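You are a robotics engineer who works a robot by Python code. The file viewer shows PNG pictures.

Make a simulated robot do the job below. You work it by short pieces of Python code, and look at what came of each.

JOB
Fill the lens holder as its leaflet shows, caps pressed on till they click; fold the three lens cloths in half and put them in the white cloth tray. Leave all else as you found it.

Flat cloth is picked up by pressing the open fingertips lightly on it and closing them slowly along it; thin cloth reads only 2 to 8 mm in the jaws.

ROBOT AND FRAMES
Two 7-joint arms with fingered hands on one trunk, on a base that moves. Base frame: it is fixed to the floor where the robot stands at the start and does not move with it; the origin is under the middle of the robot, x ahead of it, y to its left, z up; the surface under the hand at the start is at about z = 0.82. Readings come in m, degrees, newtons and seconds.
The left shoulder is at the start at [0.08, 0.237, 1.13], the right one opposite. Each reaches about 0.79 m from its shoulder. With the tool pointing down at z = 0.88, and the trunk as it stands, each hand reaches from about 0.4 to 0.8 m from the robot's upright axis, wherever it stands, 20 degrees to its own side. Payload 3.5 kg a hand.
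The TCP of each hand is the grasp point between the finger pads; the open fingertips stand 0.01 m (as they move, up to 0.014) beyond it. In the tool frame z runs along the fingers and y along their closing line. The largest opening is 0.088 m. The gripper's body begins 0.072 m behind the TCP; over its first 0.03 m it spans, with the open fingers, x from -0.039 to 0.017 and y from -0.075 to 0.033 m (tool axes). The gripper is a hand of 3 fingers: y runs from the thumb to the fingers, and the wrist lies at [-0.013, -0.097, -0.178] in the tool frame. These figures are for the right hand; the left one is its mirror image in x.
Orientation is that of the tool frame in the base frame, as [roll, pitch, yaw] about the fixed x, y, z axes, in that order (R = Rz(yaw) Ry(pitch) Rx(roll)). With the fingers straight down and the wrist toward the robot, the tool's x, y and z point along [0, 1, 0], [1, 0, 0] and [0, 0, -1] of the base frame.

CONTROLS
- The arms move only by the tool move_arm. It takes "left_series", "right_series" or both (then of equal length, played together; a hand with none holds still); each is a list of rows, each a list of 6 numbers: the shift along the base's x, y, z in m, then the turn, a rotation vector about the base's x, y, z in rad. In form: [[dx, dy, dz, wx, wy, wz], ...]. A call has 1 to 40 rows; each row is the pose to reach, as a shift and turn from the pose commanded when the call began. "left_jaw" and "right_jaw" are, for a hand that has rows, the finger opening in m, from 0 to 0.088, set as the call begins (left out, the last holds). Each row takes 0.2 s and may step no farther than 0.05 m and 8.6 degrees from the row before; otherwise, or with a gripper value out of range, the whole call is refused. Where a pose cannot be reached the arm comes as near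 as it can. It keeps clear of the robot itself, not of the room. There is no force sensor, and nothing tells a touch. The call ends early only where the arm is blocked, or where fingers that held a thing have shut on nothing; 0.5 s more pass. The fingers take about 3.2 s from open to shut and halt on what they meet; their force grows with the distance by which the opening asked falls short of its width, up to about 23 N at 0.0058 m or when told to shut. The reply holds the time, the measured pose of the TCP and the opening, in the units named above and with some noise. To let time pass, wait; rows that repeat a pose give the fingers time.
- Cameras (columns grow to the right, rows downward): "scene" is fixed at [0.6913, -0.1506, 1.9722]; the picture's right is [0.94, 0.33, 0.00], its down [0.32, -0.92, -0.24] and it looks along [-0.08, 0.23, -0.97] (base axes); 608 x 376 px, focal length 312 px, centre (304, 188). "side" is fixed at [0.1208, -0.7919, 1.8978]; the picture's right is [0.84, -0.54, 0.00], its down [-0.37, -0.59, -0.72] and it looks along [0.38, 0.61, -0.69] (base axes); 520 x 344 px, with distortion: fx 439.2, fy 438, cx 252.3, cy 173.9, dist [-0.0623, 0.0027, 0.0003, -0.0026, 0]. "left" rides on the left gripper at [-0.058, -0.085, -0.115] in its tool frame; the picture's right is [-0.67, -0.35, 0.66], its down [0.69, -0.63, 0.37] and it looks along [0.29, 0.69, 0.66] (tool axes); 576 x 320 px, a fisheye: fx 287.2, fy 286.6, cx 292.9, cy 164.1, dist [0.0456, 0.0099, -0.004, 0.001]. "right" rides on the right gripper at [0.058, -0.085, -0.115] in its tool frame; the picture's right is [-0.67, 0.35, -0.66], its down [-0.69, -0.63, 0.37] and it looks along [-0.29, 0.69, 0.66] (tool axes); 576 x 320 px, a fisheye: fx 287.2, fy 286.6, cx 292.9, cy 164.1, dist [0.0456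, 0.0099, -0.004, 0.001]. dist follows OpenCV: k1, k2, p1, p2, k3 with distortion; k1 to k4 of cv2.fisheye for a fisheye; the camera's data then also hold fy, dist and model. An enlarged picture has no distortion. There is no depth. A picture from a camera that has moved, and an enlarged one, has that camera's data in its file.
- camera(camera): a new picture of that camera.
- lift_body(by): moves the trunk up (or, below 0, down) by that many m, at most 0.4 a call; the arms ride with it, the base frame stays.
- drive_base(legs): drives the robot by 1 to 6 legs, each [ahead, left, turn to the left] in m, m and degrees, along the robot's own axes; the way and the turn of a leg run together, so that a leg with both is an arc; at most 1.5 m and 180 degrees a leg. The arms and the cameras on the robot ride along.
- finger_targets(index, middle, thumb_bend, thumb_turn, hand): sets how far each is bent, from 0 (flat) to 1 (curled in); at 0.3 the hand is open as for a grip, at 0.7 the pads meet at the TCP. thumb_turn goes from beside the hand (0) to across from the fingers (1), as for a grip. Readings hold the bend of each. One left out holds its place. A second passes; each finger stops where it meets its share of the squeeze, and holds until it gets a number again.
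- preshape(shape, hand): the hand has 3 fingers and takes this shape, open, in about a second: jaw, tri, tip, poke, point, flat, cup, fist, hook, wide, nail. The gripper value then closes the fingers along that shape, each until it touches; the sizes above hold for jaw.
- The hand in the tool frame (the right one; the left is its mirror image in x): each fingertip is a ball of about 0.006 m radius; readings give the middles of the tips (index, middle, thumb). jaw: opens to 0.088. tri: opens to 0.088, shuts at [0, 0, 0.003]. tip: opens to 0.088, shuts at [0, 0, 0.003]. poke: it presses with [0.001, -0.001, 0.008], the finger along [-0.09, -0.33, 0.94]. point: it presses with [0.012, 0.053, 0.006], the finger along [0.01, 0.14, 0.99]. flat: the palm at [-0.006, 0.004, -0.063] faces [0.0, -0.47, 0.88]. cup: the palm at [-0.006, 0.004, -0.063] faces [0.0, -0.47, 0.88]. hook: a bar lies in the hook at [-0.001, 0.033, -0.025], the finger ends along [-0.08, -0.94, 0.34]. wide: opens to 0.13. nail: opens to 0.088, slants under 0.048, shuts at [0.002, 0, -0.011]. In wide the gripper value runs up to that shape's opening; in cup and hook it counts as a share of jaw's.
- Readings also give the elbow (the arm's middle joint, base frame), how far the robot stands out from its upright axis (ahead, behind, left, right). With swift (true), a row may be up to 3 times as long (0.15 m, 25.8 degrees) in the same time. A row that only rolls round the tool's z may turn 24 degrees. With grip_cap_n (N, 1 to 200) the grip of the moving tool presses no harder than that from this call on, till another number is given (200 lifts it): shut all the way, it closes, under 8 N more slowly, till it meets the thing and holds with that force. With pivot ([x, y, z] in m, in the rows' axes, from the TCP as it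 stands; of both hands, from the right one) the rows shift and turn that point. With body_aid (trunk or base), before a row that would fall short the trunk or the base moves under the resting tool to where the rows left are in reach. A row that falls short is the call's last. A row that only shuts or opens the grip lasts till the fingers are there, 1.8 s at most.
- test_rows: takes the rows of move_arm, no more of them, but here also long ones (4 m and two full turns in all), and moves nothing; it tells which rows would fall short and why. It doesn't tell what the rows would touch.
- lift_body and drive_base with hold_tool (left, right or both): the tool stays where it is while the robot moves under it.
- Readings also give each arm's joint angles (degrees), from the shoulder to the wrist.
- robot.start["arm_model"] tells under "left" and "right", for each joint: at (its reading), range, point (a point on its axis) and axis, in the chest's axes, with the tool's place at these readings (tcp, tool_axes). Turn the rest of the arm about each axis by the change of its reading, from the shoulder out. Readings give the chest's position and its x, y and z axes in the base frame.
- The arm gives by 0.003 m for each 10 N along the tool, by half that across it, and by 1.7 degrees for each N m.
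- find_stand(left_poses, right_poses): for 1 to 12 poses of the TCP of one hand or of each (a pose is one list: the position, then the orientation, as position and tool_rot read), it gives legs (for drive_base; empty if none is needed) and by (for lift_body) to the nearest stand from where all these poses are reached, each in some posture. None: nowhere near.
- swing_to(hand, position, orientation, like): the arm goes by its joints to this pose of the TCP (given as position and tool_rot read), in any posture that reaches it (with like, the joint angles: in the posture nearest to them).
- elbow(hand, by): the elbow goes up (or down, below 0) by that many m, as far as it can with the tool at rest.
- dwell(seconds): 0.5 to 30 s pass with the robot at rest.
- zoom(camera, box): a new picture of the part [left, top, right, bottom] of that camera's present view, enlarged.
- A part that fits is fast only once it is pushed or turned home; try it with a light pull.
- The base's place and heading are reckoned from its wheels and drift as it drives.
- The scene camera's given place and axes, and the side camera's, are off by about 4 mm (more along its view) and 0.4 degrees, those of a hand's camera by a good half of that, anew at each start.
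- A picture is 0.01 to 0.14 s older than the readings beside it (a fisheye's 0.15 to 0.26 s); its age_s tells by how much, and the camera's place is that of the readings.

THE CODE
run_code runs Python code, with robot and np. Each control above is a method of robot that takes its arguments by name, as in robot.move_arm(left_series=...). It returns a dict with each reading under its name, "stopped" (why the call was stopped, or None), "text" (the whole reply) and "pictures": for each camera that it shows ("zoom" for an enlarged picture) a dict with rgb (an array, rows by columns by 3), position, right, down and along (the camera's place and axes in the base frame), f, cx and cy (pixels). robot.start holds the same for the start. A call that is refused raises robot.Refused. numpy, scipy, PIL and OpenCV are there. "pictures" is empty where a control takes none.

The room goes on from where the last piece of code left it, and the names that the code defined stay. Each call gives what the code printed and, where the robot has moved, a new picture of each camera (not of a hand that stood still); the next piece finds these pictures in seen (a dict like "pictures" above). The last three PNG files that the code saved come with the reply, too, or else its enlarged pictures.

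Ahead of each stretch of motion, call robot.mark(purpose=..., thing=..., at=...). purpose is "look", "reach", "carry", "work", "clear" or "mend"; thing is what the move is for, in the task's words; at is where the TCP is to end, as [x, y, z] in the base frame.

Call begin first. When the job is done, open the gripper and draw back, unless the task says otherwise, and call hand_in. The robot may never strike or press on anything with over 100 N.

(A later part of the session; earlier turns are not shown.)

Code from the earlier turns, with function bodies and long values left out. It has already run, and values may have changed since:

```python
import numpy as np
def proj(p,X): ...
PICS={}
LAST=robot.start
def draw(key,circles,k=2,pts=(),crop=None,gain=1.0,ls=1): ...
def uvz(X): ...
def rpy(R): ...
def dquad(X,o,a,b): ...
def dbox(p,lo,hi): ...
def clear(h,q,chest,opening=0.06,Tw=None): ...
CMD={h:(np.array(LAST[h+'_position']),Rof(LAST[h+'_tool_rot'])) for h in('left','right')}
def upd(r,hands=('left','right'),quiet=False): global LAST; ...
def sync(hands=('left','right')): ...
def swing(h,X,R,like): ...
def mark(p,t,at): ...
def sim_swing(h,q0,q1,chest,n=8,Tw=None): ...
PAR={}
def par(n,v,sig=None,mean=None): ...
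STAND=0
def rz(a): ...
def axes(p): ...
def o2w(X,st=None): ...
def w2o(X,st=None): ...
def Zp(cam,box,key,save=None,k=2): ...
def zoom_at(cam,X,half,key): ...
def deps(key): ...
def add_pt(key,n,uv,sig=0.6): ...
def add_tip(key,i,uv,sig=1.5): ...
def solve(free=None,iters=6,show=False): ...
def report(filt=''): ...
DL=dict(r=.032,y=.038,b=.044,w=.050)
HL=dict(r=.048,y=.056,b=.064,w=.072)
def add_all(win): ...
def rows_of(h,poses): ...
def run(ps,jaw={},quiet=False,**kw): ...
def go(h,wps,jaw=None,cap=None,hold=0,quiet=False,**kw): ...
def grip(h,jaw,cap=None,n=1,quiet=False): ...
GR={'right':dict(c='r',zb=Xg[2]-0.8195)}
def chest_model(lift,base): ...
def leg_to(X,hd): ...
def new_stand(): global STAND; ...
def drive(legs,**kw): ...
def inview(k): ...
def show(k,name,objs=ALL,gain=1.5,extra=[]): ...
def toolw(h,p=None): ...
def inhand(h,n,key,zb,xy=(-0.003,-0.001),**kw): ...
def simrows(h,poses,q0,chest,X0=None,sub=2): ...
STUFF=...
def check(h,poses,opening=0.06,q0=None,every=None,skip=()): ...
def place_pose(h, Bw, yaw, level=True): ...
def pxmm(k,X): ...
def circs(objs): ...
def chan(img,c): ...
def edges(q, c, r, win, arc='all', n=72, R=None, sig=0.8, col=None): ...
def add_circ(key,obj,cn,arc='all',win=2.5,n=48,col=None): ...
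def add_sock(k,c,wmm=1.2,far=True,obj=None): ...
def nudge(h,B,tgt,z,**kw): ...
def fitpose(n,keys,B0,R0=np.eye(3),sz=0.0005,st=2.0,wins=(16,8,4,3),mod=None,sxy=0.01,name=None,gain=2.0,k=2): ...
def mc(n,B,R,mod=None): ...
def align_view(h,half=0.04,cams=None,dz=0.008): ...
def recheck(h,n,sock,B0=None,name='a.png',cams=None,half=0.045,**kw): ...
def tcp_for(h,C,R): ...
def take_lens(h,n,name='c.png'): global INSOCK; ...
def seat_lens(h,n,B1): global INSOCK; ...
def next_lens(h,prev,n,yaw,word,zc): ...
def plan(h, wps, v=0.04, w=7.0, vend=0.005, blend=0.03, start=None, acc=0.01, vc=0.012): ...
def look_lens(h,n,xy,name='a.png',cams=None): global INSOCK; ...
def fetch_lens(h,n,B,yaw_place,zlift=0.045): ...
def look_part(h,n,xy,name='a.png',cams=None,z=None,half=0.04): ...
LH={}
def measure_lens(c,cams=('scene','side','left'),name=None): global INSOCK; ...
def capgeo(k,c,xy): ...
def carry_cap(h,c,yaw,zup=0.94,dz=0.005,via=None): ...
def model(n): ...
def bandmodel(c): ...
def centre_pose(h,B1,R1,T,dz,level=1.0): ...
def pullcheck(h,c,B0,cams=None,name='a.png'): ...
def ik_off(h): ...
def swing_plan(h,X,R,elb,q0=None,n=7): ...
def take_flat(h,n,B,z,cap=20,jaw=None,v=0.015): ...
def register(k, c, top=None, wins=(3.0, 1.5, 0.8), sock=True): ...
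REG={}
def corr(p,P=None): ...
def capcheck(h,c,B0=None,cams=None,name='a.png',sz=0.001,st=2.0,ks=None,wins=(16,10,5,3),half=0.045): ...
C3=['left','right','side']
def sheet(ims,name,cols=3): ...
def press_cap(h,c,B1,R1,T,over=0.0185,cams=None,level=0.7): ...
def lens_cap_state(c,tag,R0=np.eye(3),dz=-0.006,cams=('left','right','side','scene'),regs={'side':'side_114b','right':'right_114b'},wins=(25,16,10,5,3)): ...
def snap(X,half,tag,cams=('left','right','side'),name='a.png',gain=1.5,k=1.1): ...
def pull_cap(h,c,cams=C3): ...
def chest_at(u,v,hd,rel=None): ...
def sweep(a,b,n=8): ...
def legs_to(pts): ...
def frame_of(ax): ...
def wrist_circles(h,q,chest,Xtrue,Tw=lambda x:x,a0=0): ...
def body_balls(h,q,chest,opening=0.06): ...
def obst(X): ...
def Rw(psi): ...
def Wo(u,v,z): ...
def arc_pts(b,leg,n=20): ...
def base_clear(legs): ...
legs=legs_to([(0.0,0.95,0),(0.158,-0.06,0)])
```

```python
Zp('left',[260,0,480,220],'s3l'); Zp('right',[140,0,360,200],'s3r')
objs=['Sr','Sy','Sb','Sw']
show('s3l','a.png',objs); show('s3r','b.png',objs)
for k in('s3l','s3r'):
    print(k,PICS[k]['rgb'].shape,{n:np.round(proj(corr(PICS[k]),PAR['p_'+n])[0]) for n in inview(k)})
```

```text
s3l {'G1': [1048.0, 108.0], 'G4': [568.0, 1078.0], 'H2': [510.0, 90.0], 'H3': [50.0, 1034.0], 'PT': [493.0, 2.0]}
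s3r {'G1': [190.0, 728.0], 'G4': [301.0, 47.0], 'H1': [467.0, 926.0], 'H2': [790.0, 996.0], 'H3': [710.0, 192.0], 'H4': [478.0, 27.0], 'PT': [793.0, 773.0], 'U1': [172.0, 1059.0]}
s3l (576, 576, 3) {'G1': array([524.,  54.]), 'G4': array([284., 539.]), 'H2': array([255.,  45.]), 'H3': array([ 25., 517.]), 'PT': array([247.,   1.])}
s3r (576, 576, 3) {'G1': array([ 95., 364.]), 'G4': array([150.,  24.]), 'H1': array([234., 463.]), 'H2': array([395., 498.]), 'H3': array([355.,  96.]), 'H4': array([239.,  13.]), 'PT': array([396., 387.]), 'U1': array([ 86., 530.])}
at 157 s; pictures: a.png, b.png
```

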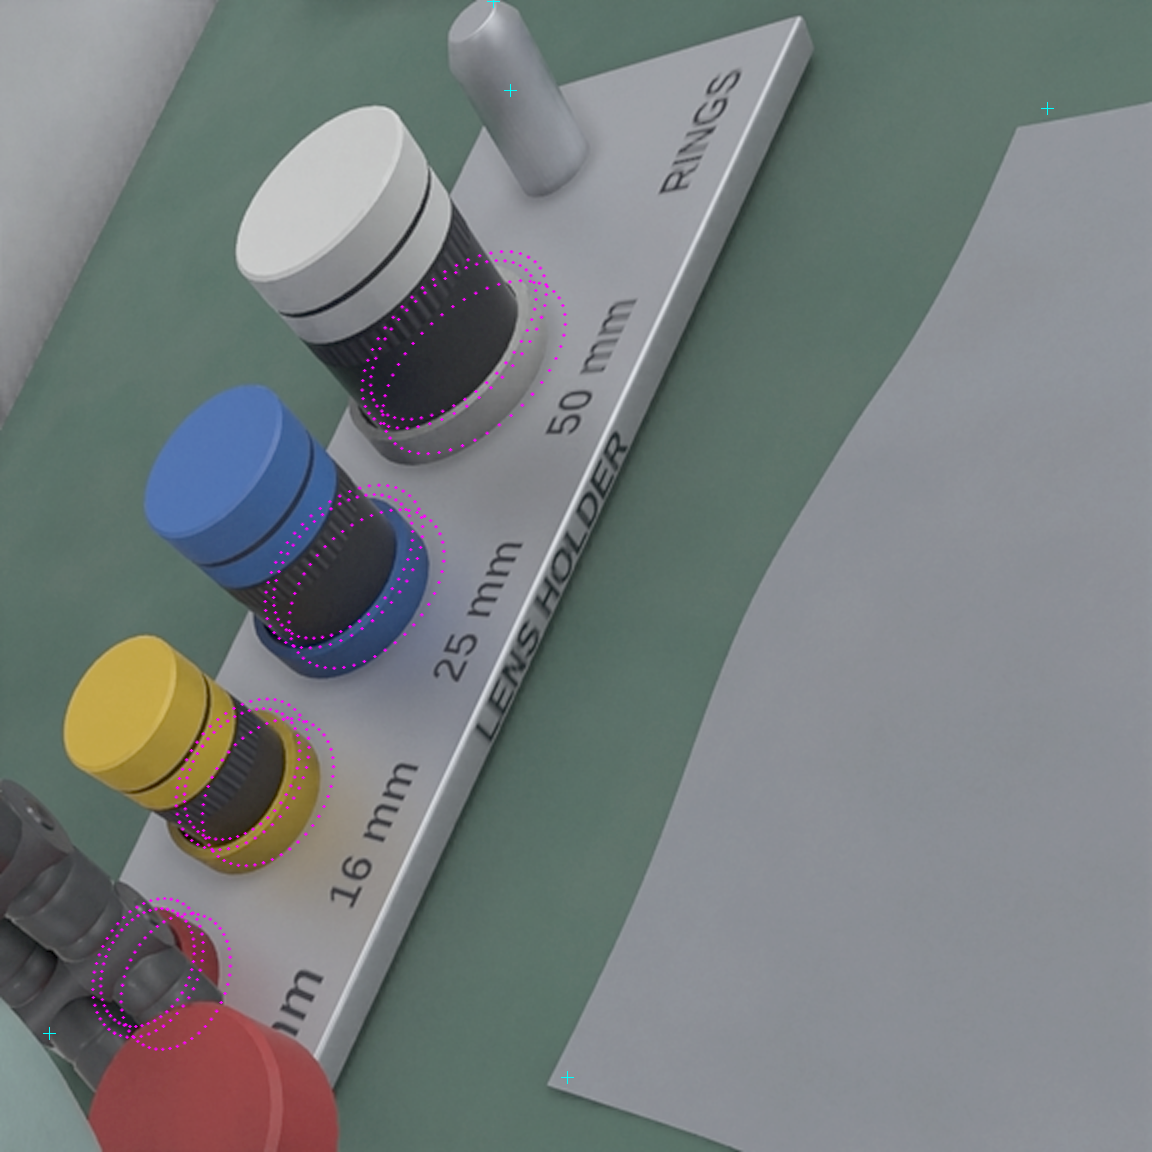

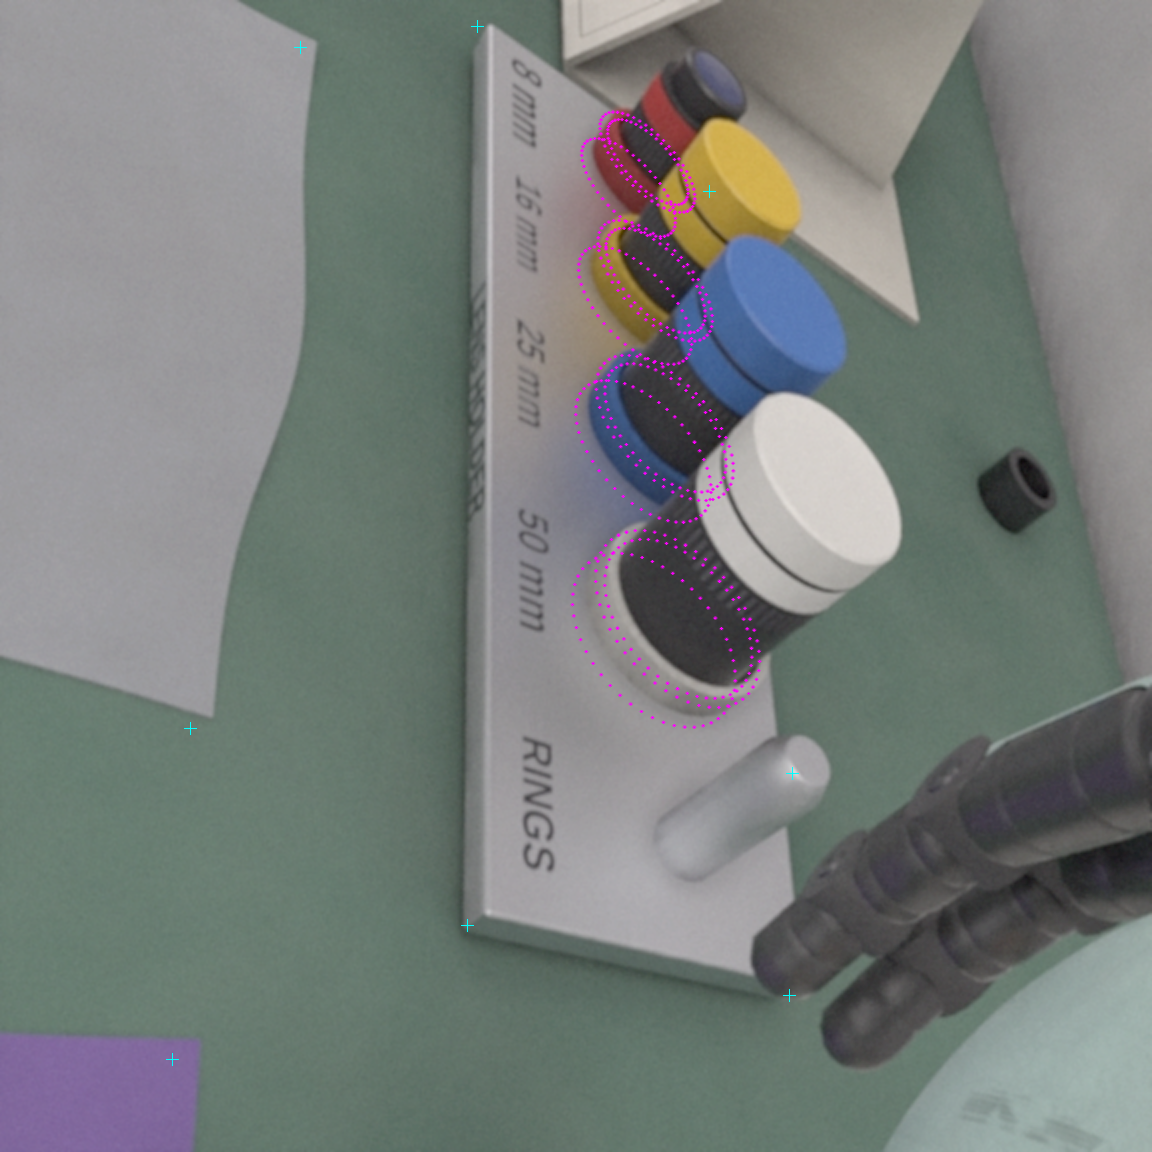

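```python
for k,pts in {'s3l':{'G1':(1017,127),'G4':(547,1085),'H1':(800,16)},'s3r':{'G1':(213,717),'G4':(318,42),'H1':(487,913),'H4':(491,24),'PT':(806,762),'U1':(200,1039)}}.items():
    for n,uv in pts.items(): add_pt(k,n,np.array(uv)/2,1.0)
fr=['stand_3']+['pose_'+PICS[k]['pose'] for k in('s3l','s3r')]
print(solve(free=fr)['stand_3'],PAR['stand_3'])
for wmm in (1.5,1.0):
    for k,cs in(('s3l','ybw'),('s3r','rybw')):
        for c in cs: add_sock(k,c,wmm,far=False)
    print(solve(free=fr)['stand_3'],PAR['stand_3'])
for k in('s3l','s3r'): print(PAR['pose_'+PICS[k]['pose']]*1000)
sheet([draw(k,circs(objs),pts=[PAR['p_'+n] for n in inview(k)],gain=1.5,k=1.5) for k in('s3l','s3r')],'b.png',2)
X,R=toolw('left'); k='g_%s'%LAST['time']; zoom_at('left',X-[0,0,0.005],0.038,k)
g=GR['left']; print(g)
inhand('left','Cr',k,g['b'][2],xy=(-g['b'][0],g['b'][1]),name='a.png',k=1.4,st=3,sz=0.001)
print('base',uvz(o2w(np.array([*LAST['robot x, y, heading'][:2],0]))))
```

```text
[0.0005 0.0009 0.0016] [ 0.0271 -0.0028  0.0188]
[0.0004 0.0008 0.0012] [ 0.0273 -0.0023  0.0185]
[0.0004 0.0008 0.0012] [ 0.0273 -0.0021  0.0182]
[-0.1031  0.3362  0.4582  0.477  -0.6276 -0.2791]
[ 0.1024 -0.3367 -0.3731 -2.2444  0.3865  0.1887]
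{'n': 'Cr', 'b': array([0.0023, 0.    , 0.0108]), 'a': array([ 0.0135,  0.0135, -0.9998])}
Cr bottom [0.5861 0.2353 0.9443] shift mm [-0.21  1.33  0.55] axis [-0.003  0.004] inl 53/56 sd [ 0.65  0.14  0.69 14.19 12.03]
in tool [ 3.4679 -0.6653 10.2576] [ 0.0042 -0.004  -1.    ]
base [ 0.1417 -0.0678  0.    ]
at 157 s; pictures: b.png, a.png
```

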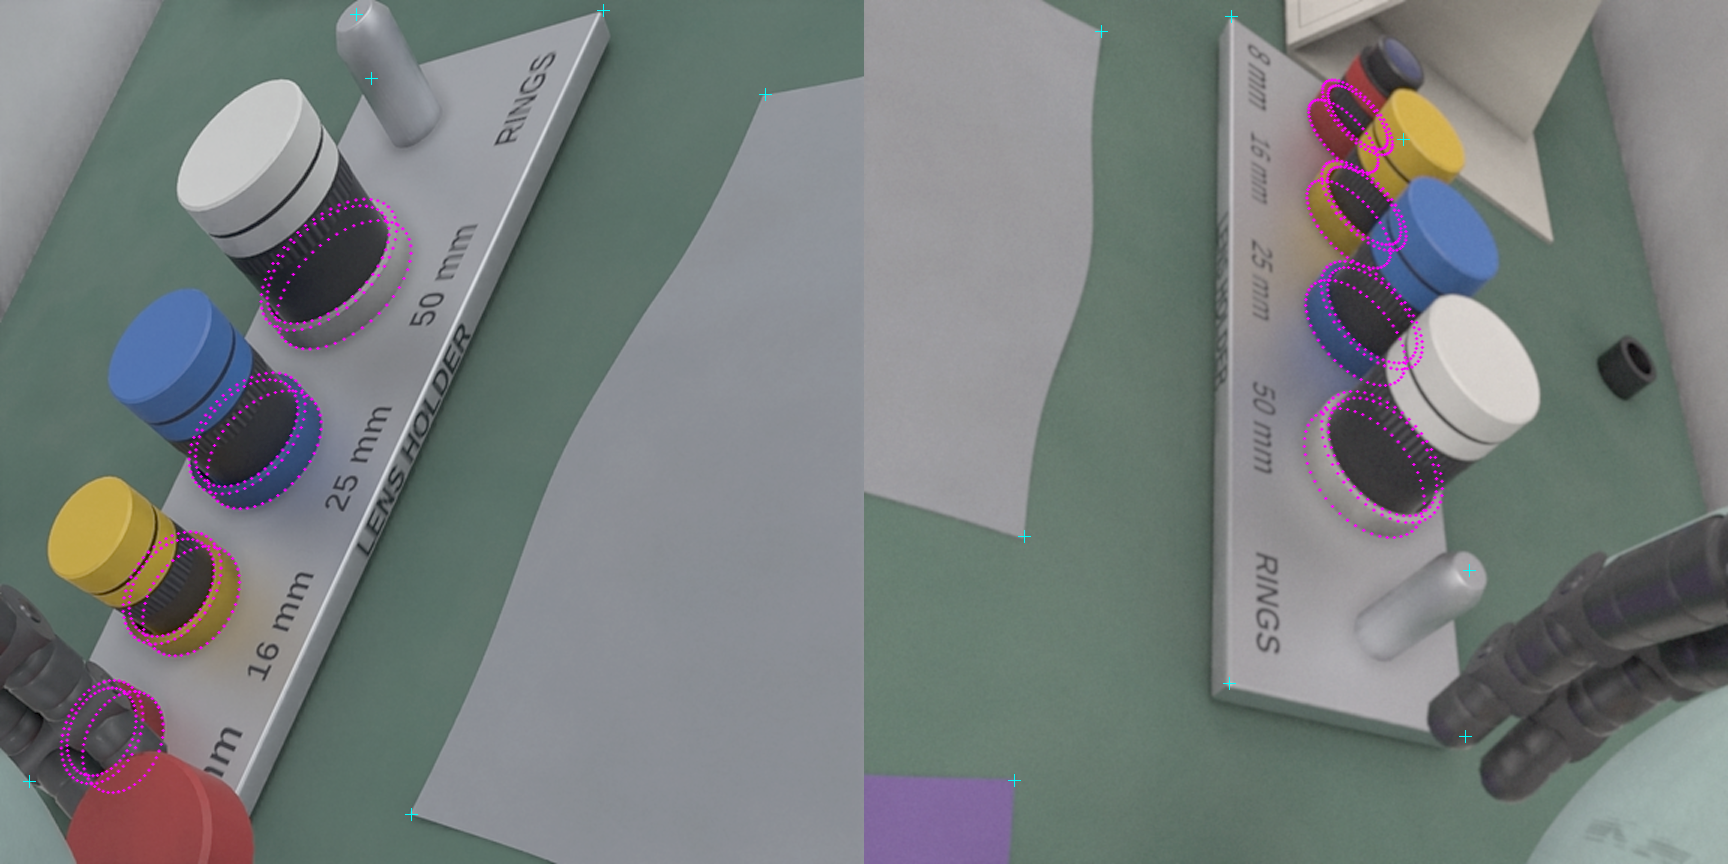

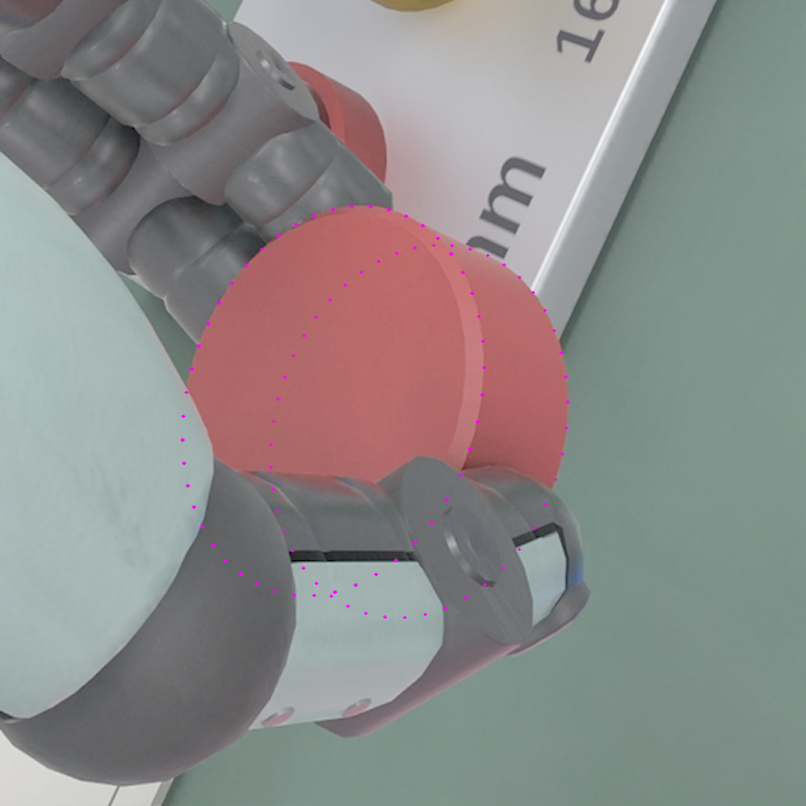

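```python
print(LH['r'],STUFF)
print(rpy(CMD['left'][1]))
for yaw in(-20,-10,0):
    Xh,Rh=place_pose('left',LH['r']+[0,0,0.005],yaw,level=False)
    pp=plan('left',[([Xh[0],Xh[1],0.93],Rh),(Xh,Rh)],vend=0.004,blend=0.025)
    qs=check('left',pp,0.036,skip=('Lr','Cr'))
    print(np.round(qs[::2]))
```

```text
[0.7278 0.2378 0.8804] {'post': (np.float64(0.7599137299920926), np.float64(-0.03293337287837504), 0.0105, 0.886), 'Lr': (np.float64(0.7277246365884837), np.float64(0.23893714908205596), 0.016, 0.88), 'Ly': (np.float64(0.7350430451990495), np.float64(0.17937051592488149), 0.0195, 0.892), 'Lb': (np.float64(0.7431293685464521), np.float64(0.11386866800695654), 0.0225, 0.9), 'Lw': (np.float64(0.7523341833709941), np.float64(0.04042856023919538), 0.0255, 0.908)}
[-179.99999999999997, -0.1000000000000065, 68.39999999999999]
left 11 rows; end q [ 86.  75. -39. 108. 106. -91.  54.] elbow [0.4136 0.4505 0.9807] {'wall': (0.253, 'finger', 8), 'table': (0.104, 'upper', 10), 'leaflet': (0.048, 'palm', 10), 'post': (0.233, 'finger', 10), 'Ly': (0.022, 'finger', 10), 'Lb': (0.075, 'finger', 10), 'Lw': (0.144, 'finger', 9)}
   every row is in reach
[[ 87.  97. -31. 129. 124. -89.  61.]
 [ 89.  88. -35. 121. 119. -93.  61.]
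 [ 90.  81. -38. 113. 114. -94.  58.]
 [ 91.  76. -39. 107. 111. -95.  56.]
 [ 88.  75. -39. 107. 108. -92.  54.]
 [ 86.  75. -39. 108. 106. -91.  54.]]
left 11 rows; end q [ 89.  75. -42. 110. 102. -94.  68.] elbow [0.417  0.4479 0.9875] {'wall': (0.251, 'finger', 8), 'table': (0.107, 'upper', 10), 'leaflet': (0.047, 'palm', 10), 'post': (0.239, 'finger', 9), 'Ly': (0.027, 'finger', 10), 'Lb': (0.081, 'finger', 9), 'Lw': (0.149, 'finger', 10)}
   every row is in reach
[[ 87.  97. -31. 130. 124. -90.  63.]
 [ 90.  87. -36. 122. 117. -95.  67.]
 [ 92.  81. -40. 115. 112. -97.  69.]
 [ 93.  76. -42. 109. 108. -98.  69.]
 [ 91.  75. -42. 109. 104. -96.  68.]
 [ 89.  75. -42. 110. 102. -94.  68.]]
left 12 rows; end q [  92.   74.  -46.  111.  100. -100.   83.] elbow [0.423  0.443  0.9949] {'wall': (0.25, 'finger', 8), 'table': (0.11, 'upper', 10), 'leaflet': (0.046, 'finger', 9), 'post': (0.243, 'cam', 11), 'Ly': (0.031, 'finger', 11), 'Lb': (0.087, 'finger', 10), 'Lw': (0.155, 'finger', 10)}
   every row is in reach
[[  88.   97.  -31.  130.  124.  -90.   64.]
 [  91.   88.  -37.  124.  117.  -97.   73.]
 [  94.   81.  -42.  117.  111. -101.   78.]
 [  96.   76.  -45.  111.  107. -103.   82.]
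 [  95.   74.  -46.  110.  104. -102.   83.]
 [  93.   74.  -46.  111.  101. -100.   83.]]
at 157 s; pictures: scene, side
```

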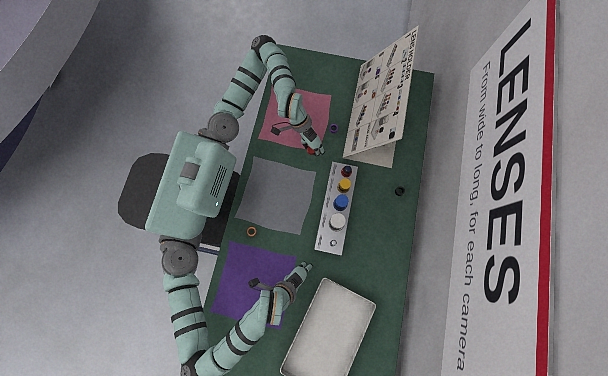

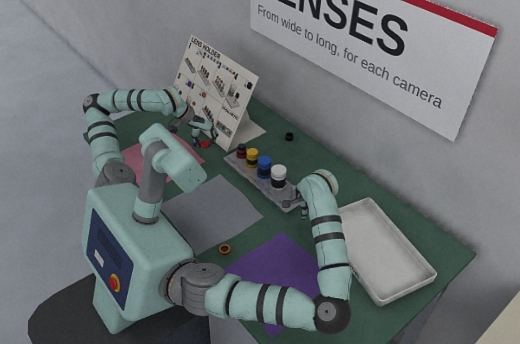

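```python
Xh,Rh=place_pose('left',LH['r']+[0,0,0.005],-14,level=False)
pp=plan('left',[([Xh[0],Xh[1],0.93],Rh),(Xh,Rh)],vend=0.004,blend=0.025)
mark('carry','red cap',Xh-[0,0,0.015]); run({'left':pp+[pp[-1]]})
print(LAST['left_fingertips'])
B1,R1,T=capcheck('left','r',cams=C3)
```

```text
left t 159.2 pos [0.7053 0.2251 0.8951] off mm [-0.1 -0.6 -0.5] deg [ 0.   0.1 -0.1] open 0.022 elbow [0.413, 0.45, 0.986] q [ 88.  75. -42. 109. 104. -92.  62.]
chest [0.2076, -0.0377, 0.975] [0.1215, -0.0476, 5.7]
[[-0.0041, 0.0173, 0.0043], [0.0087, 0.0175, 0.0031], [0.001, -0.0198, 0.0022]]
left_159.2 shift mm [-2.47 -1.05] inl 53/60
right_159.2 shift mm [-0.37  1.33] inl 25/41
side_159.2 shift mm [-0.04  0.45] inl 41/62
Cr bottom [0.726  0.2361 0.8873] shift mm [-1.68 -1.04  2.46] axis [ 0.042 -0.01 ] inl 124/161 sd [0.15 0.18 0.16 6.1  7.01]
cap - lens top mm [-1.8  -1.69  6.94] cap tilt deg [ 2.4 -0.6]
at 159 s; pictures: scene, left, side, a.png
```

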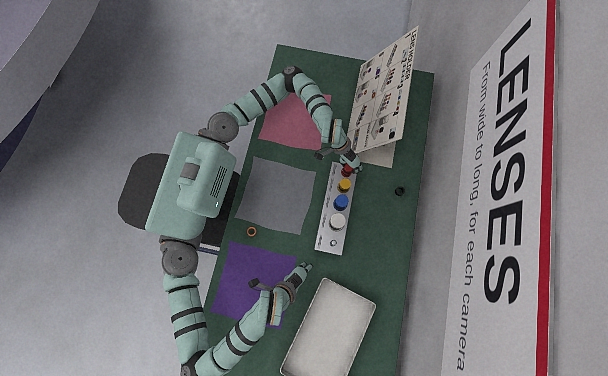

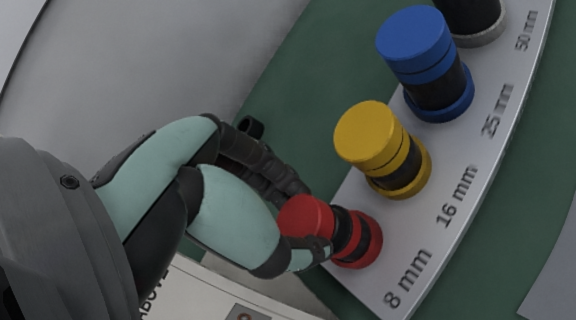

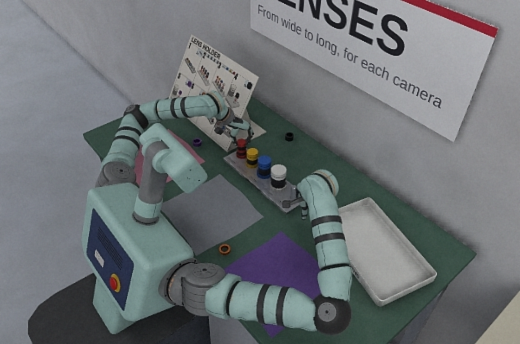

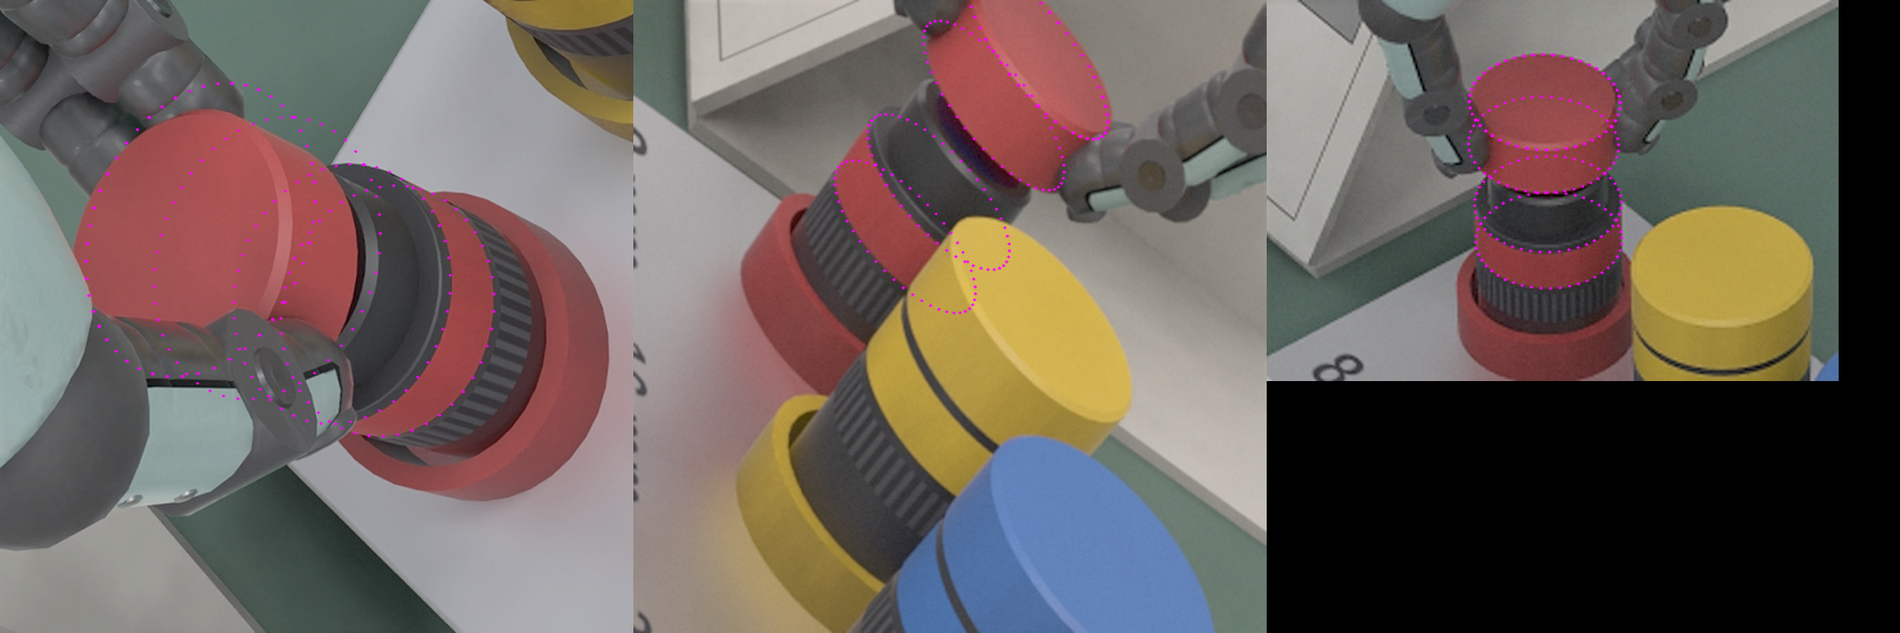

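```python
import time
ks=snap(LH['r']-[0,0,0.005],0.045,'q1',C3)
print(ks,[PICS[k].get('age_s') for k in ks])
for k in ks: register(k,'r')
X,R=toolw('left'); B=X+R@GR['left']['b']
B1,R1=fitpose('Cr',ks,B+[0,0,0.001],sz=0.002,st=2,wins=(24,16,10,5,3)); T=LH['r']
print((B1-T)*1000,np.degrees(R1[:2,2]))
sheet([draw(k,mc('Cr',B1,R1)+mc('Lr',T-[0,0,HL['r']],np.eye(3),bandmodel('r')),gain=1.6,k=1.2) for k in ks],'a.png',len(ks))
```

```text
['left_q1', 'right_q1', 'side_q1'] [0.208, 0.222, 0.021]
left_q1 shift mm [-2.47 -1.04] inl 55/60
right_q1 shift mm [-0.38  1.34] inl 25/41
side_q1 shift mm [-0.03  0.42] inl 43/62
Cr bottom [0.726  0.236  0.8875] shift mm [-1.68 -1.13  1.63] axis [ 0.042 -0.015] inl 124/175 sd [0.15 0.18 0.16 5.99 6.71]
[-1.7997 -1.7736  7.1128] [ 2.4326 -0.884 ]
at 159 s; pictures: a.png
```

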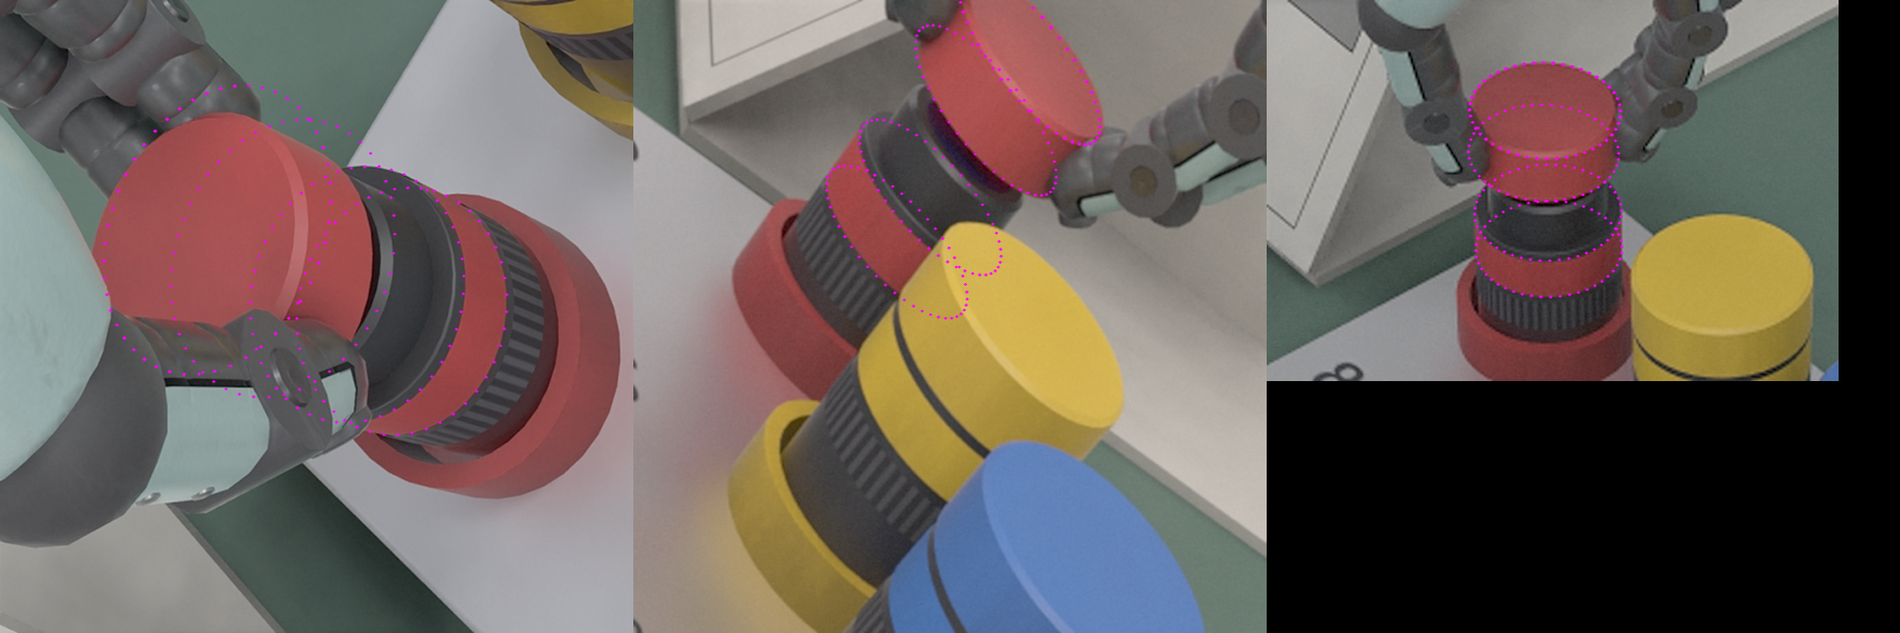

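```python
B0=B+REG[ks[0]]; print((B0-T)*1000, REG[ks[0]]*1000)
Ba,Ra=fitpose('Cr',ks[:1],B0,sz=0.001,st=2,wins=(16,10,5,3)); print((Ba-T)*1000)
B1,R1=fitpose('Cr',ks,Ba,Ra,sz=0.002,st=2,wins=(10,7,5,3)); print((B1-T)*1000,np.degrees(R1[:2,2]))
sheet([draw(k,mc('Cr',B1,R1)+mc('Lr',T-[0,0,HL['r']],np.eye(3),bandmodel('r')),gain=1.6,k=1.2) for k in ks],'a.png',len(ks))
```

```text
[-0.3293  1.9536  5.0913] [-0.2121  2.6016  0.6124]
Cr bottom [0.7279 0.2402 0.8853] shift mm [ 0.41  0.5  -0.13] axis [ 0.032 -0.002] inl 54/60 sd [ 0.61  0.18  0.66 11.56 11.22]
[0.0844 2.4581 4.9615]
Cr bottom [0.7277 0.2402 0.8855] shift mm [-0.16 -0.01  0.15] axis [ 0.041 -0.006] inl 119/144 sd [0.13 0.1  0.13 8.06 5.97]
[-0.0801  2.4463  5.1105] [ 2.3659 -0.341 ]
at 159 s; pictures: a.png
```

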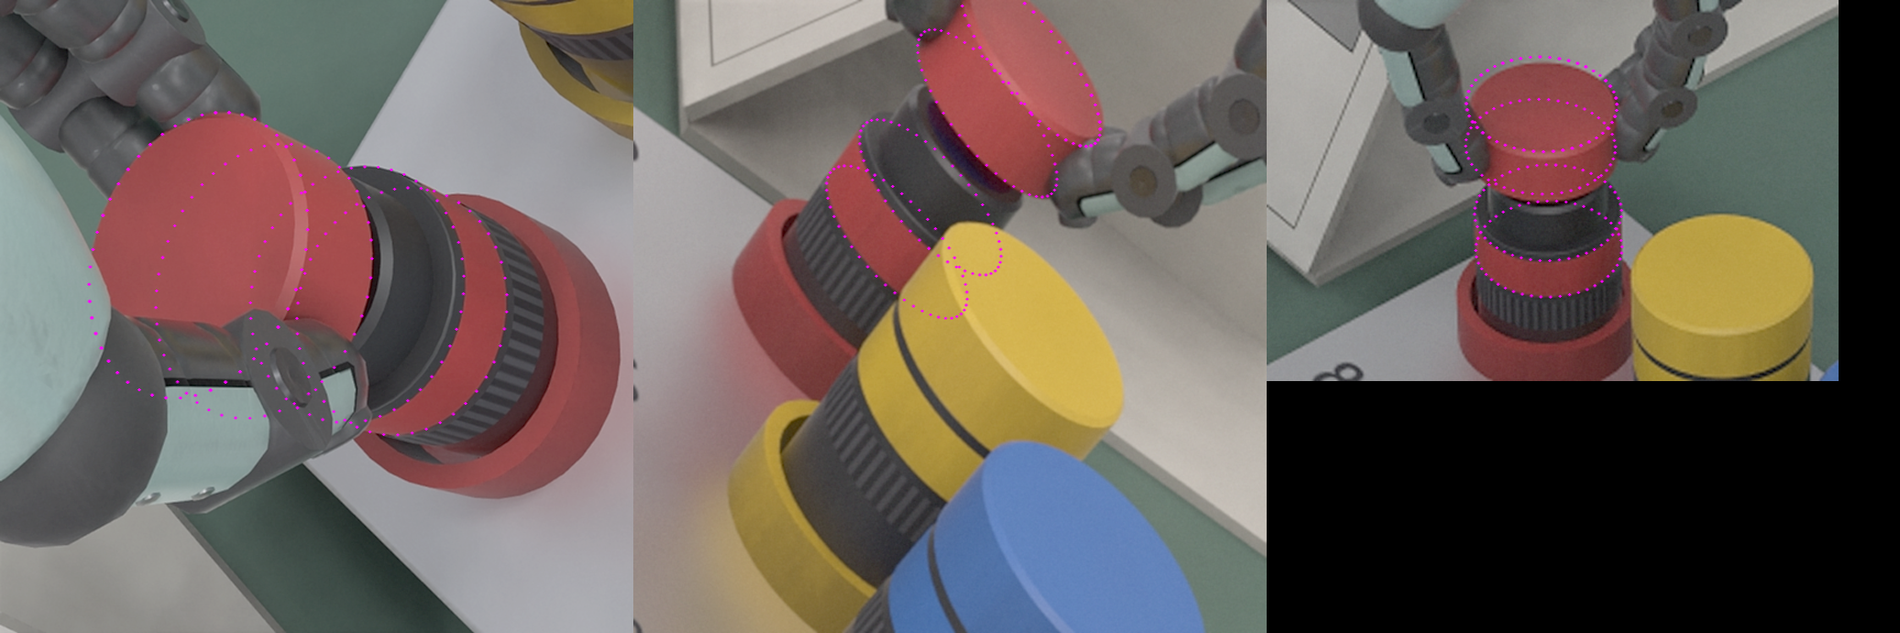

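```python
Xa,Ra=centre_pose('left',B1-[0,0.0002,0],R1,T,0.0025,0.7)
go('left',[(Xa,Ra)],v=0.004,vend=0.003,hold=1)
B1,R1,T=capcheck('left','r',B0=T+[0,0,0.0025],cams=C3,wins=(10,7,5,3))
```

```text
left t 159.8 pos [0.7051 0.2228 0.8932] off mm [-0.1 -0.7  0.2] deg [ 0.1 -0.1 -0.1] open 0.022 elbow [0.411, 0.452, 0.983] q [ 87.  75. -41. 111. 101. -90.  63.]
chest [0.2075, -0.0376, 0.975] [0.1215, -0.0476, 5.7]
left_159.8 shift mm [-3.26 -0.79] inl 40/58
right_159.8 shift mm [-0.19  1.58] inl 25/41
side_159.8 shift mm [-0.03  0.43] inl 40/62
Cr bottom [0.7281 0.2389 0.8829] shift mm [0.29 1.13 0.02] axis [ 0.006 -0.031] inl 106/156 sd [0.13 0.12 0.1  5.57 5.76]
cap - lens top mm [0.29 1.13 2.52] cap tilt deg [ 0.4 -1.8]
at 160 s; pictures: scene, side, a.png
```

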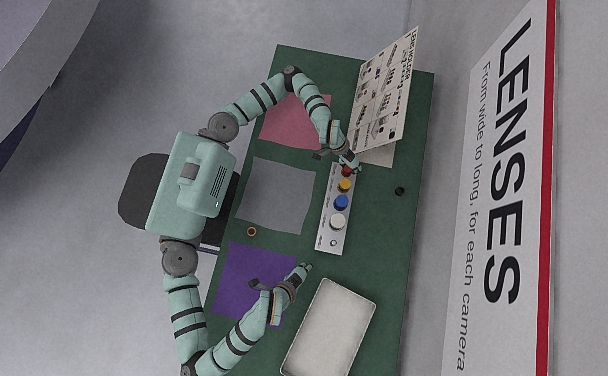

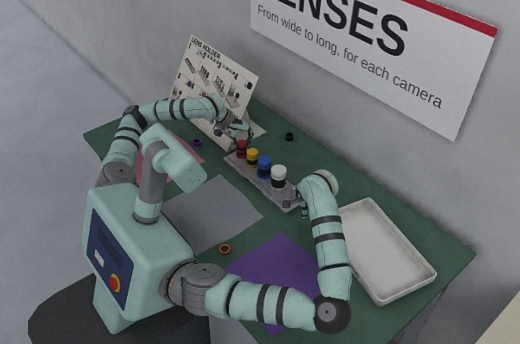

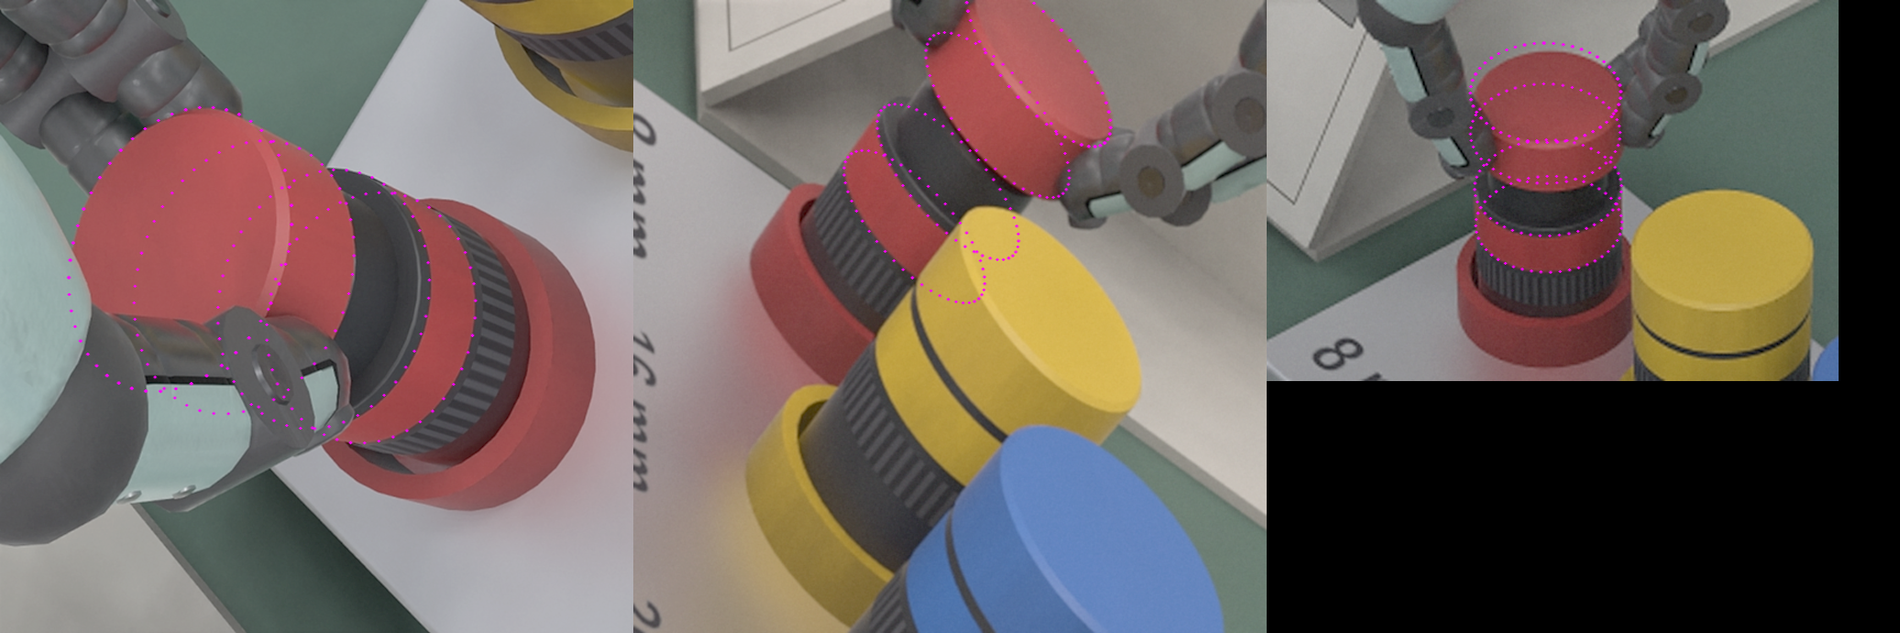

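```python
print(bandmodel('r'),HL,DL)
ks=snap(LH['r']-[0,0,0.005],0.04,'q2',C3)
for k in ks: register(k,'r')
for k in ks:
    Bk,Rk=fitpose('Cr',[k],T+[0,0.0005,0.0022],sz=0.001,st=2,wins=(10,7,5,3)); print(k,(Bk-T)*1000)
ims=[draw(k,mc('Cr',T+[0,0,0.0022],np.eye(3))+mc('Lr',T-[0,0,HL['r']],np.eye(3),bandmodel('r')),gain=1.8,k=1900/2/PICS[k]['rgb'].shape[1]*0.98) for k in ks]
sheet([ims[0],ims[2]],'a.png',2); sheet([ims[1]],'b.png',1)
```

```text
[(0.0242, 0.0162, (-75, 75), ('r', 1)), (0.0348, 0.0162, (-75, 75), ('r', -1))] {'r': 0.047, 'y': 0.055, 'b': 0.063, 'w': 0.07100000000000001} {'r': 0.032, 'y': 0.038, 'b': 0.044, 'w': 0.05}
left_q2 shift mm [-3.29 -0.67] inl 38/58
right_q2 shift mm [-0.22  1.58] inl 25/41
side_q2 shift mm [-0.03  0.41] inl 39/62
Cr bottom [0.7278 0.2388 0.8829] shift mm [0.06 0.49 0.31] axis [ 0.    -0.002] inl 56/62 sd [ 0.64  0.18  0.65 11.31 10.82]
left_q2 [0.0646 0.994  2.5062]
Cr bottom [0.728  0.2371 0.8835] shift mm [ 0.22 -1.11  0.97] axis [-0.003 -0.035] inl 69/92 sd [0.55 1.81 0.73 5.87 6.25]
right_q2 [ 0.2227 -0.6121  3.1677]
Cr bottom [0.7275 0.2362 0.8826] shift mm [-0.26 -2.05  0.07] axis [-0.006 -0.007] inl 82/86 sd [0.61 1.01 0.97 7.81 9.86]
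side_q2 [-0.2608 -1.5451  2.2654]
at 160 s; pictures: a.png, b.png
```

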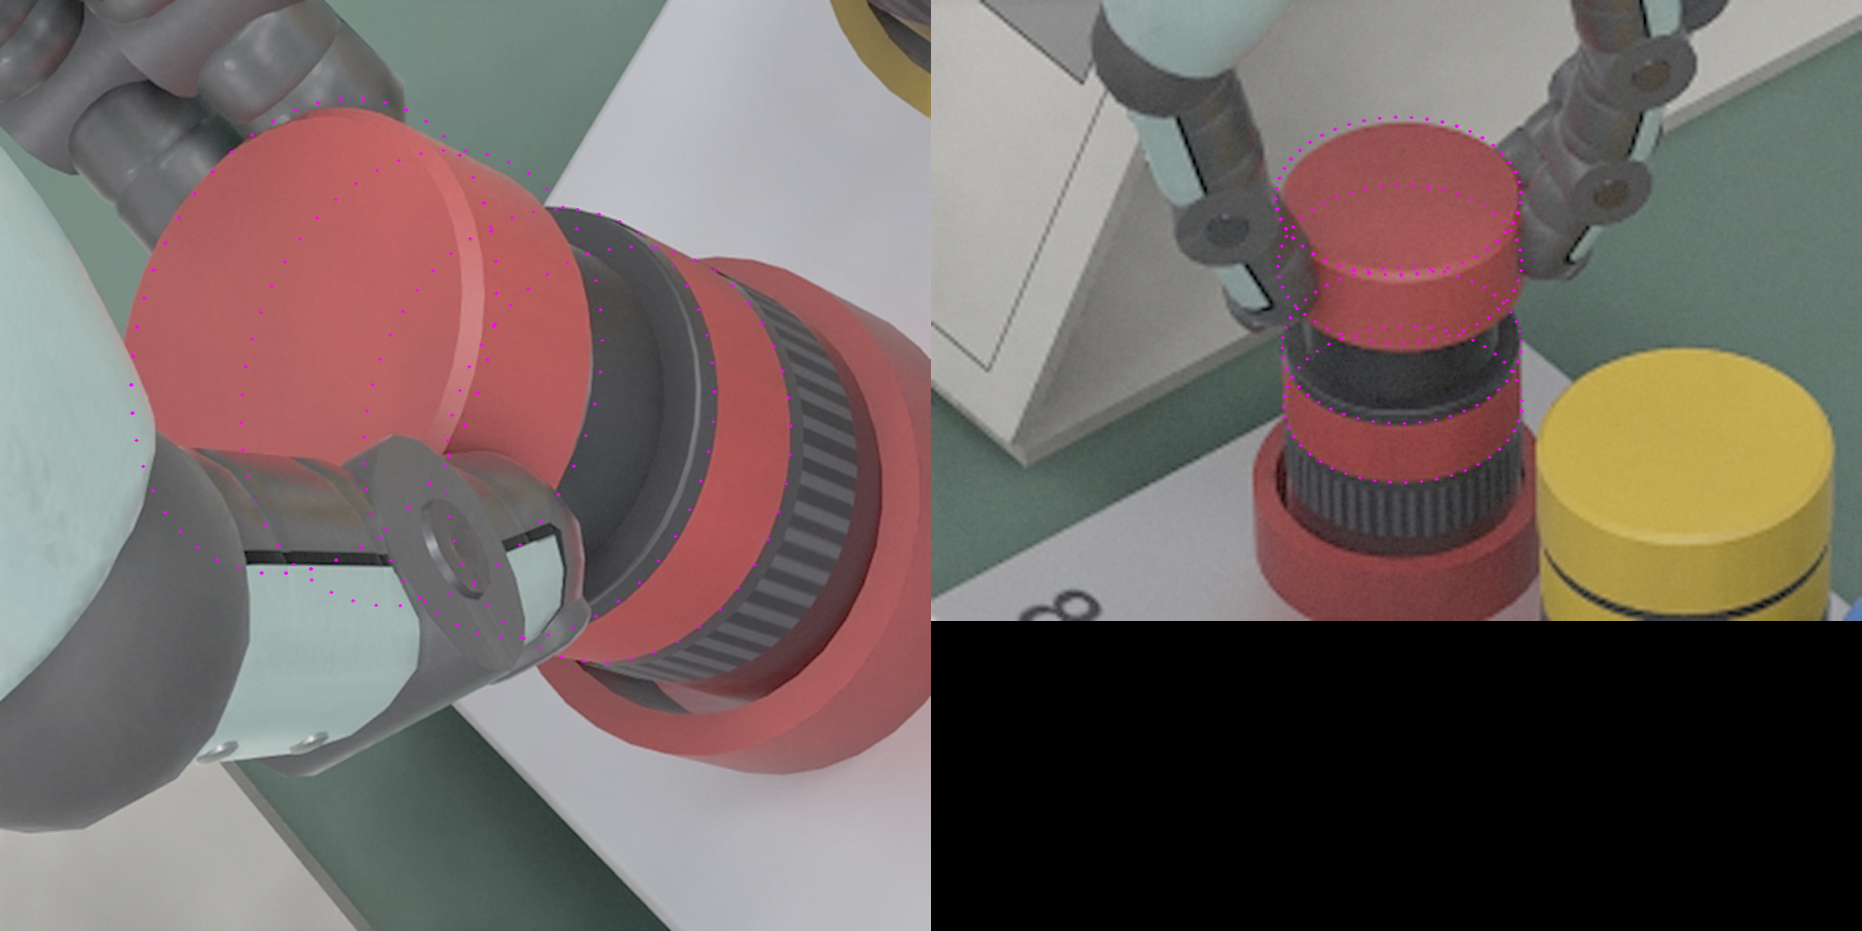

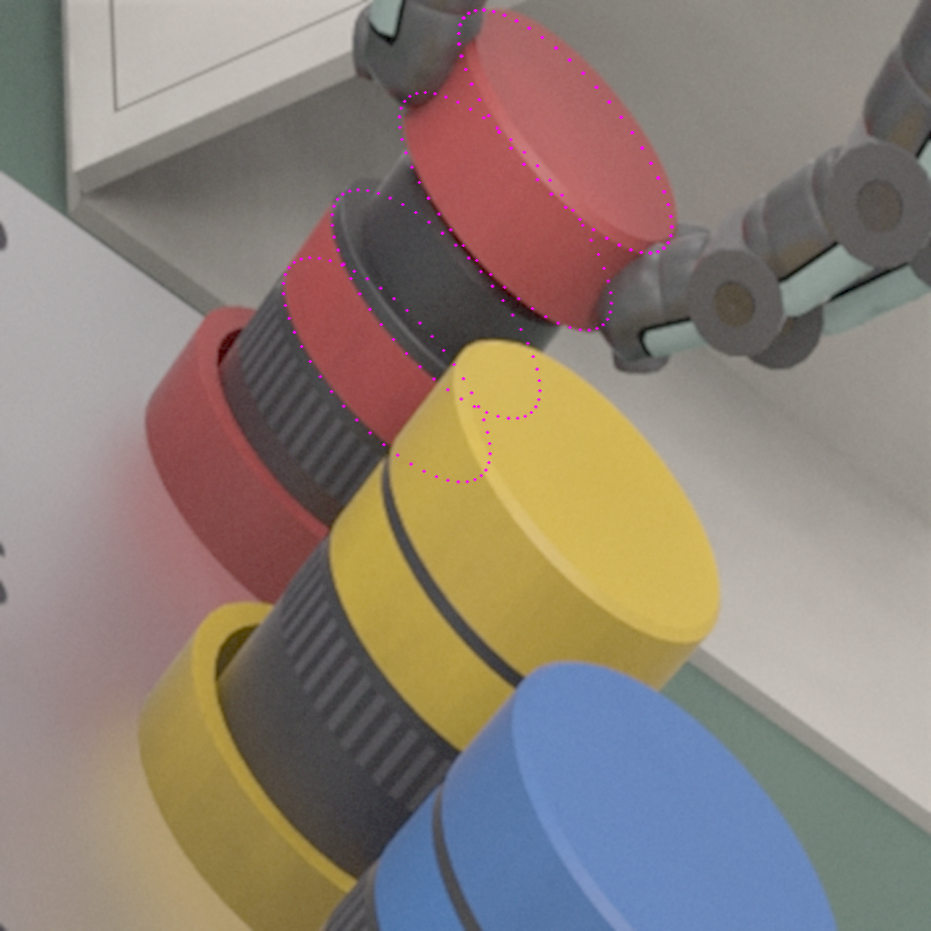

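```python
r=robot.dwell(seconds=0.5); upd(r,('left',))
B1,R1,T=capcheck('left','r',B0=T+[0,0,0.002],cams=C3,wins=(10,7,5,3))
```

```text
left t 160.3 pos [0.7051 0.2226 0.8931] off mm [-0.1 -0.9  0.1] deg [ 0.1 -0.  -0.1] open 0.022 elbow [0.411, 0.452, 0.983] q [ 87.  75. -41. 111. 101. -90.  63.]
chest [0.2075, -0.0376, 0.975] [0.1215, -0.0476, 5.7]
left_160.3 shift mm [-2.38 -0.22] inl 55/57
right_160.3 shift mm [-0.11  1.5 ] inl 25/41
side_160.3 shift mm [-0.04  0.43] inl 39/62
Cr bottom [0.7284 0.2373 0.8814] shift mm [ 0.67 -0.44 -1.01] axis [-0.014 -0.003] inl 170/219 sd [0.12 0.1  0.11 5.69 5.9 ]
cap - lens top mm [ 0.67 -0.44  0.99] cap tilt deg [-0.8 -0.2]
at 160 s; pictures: scene, side, a.png
```

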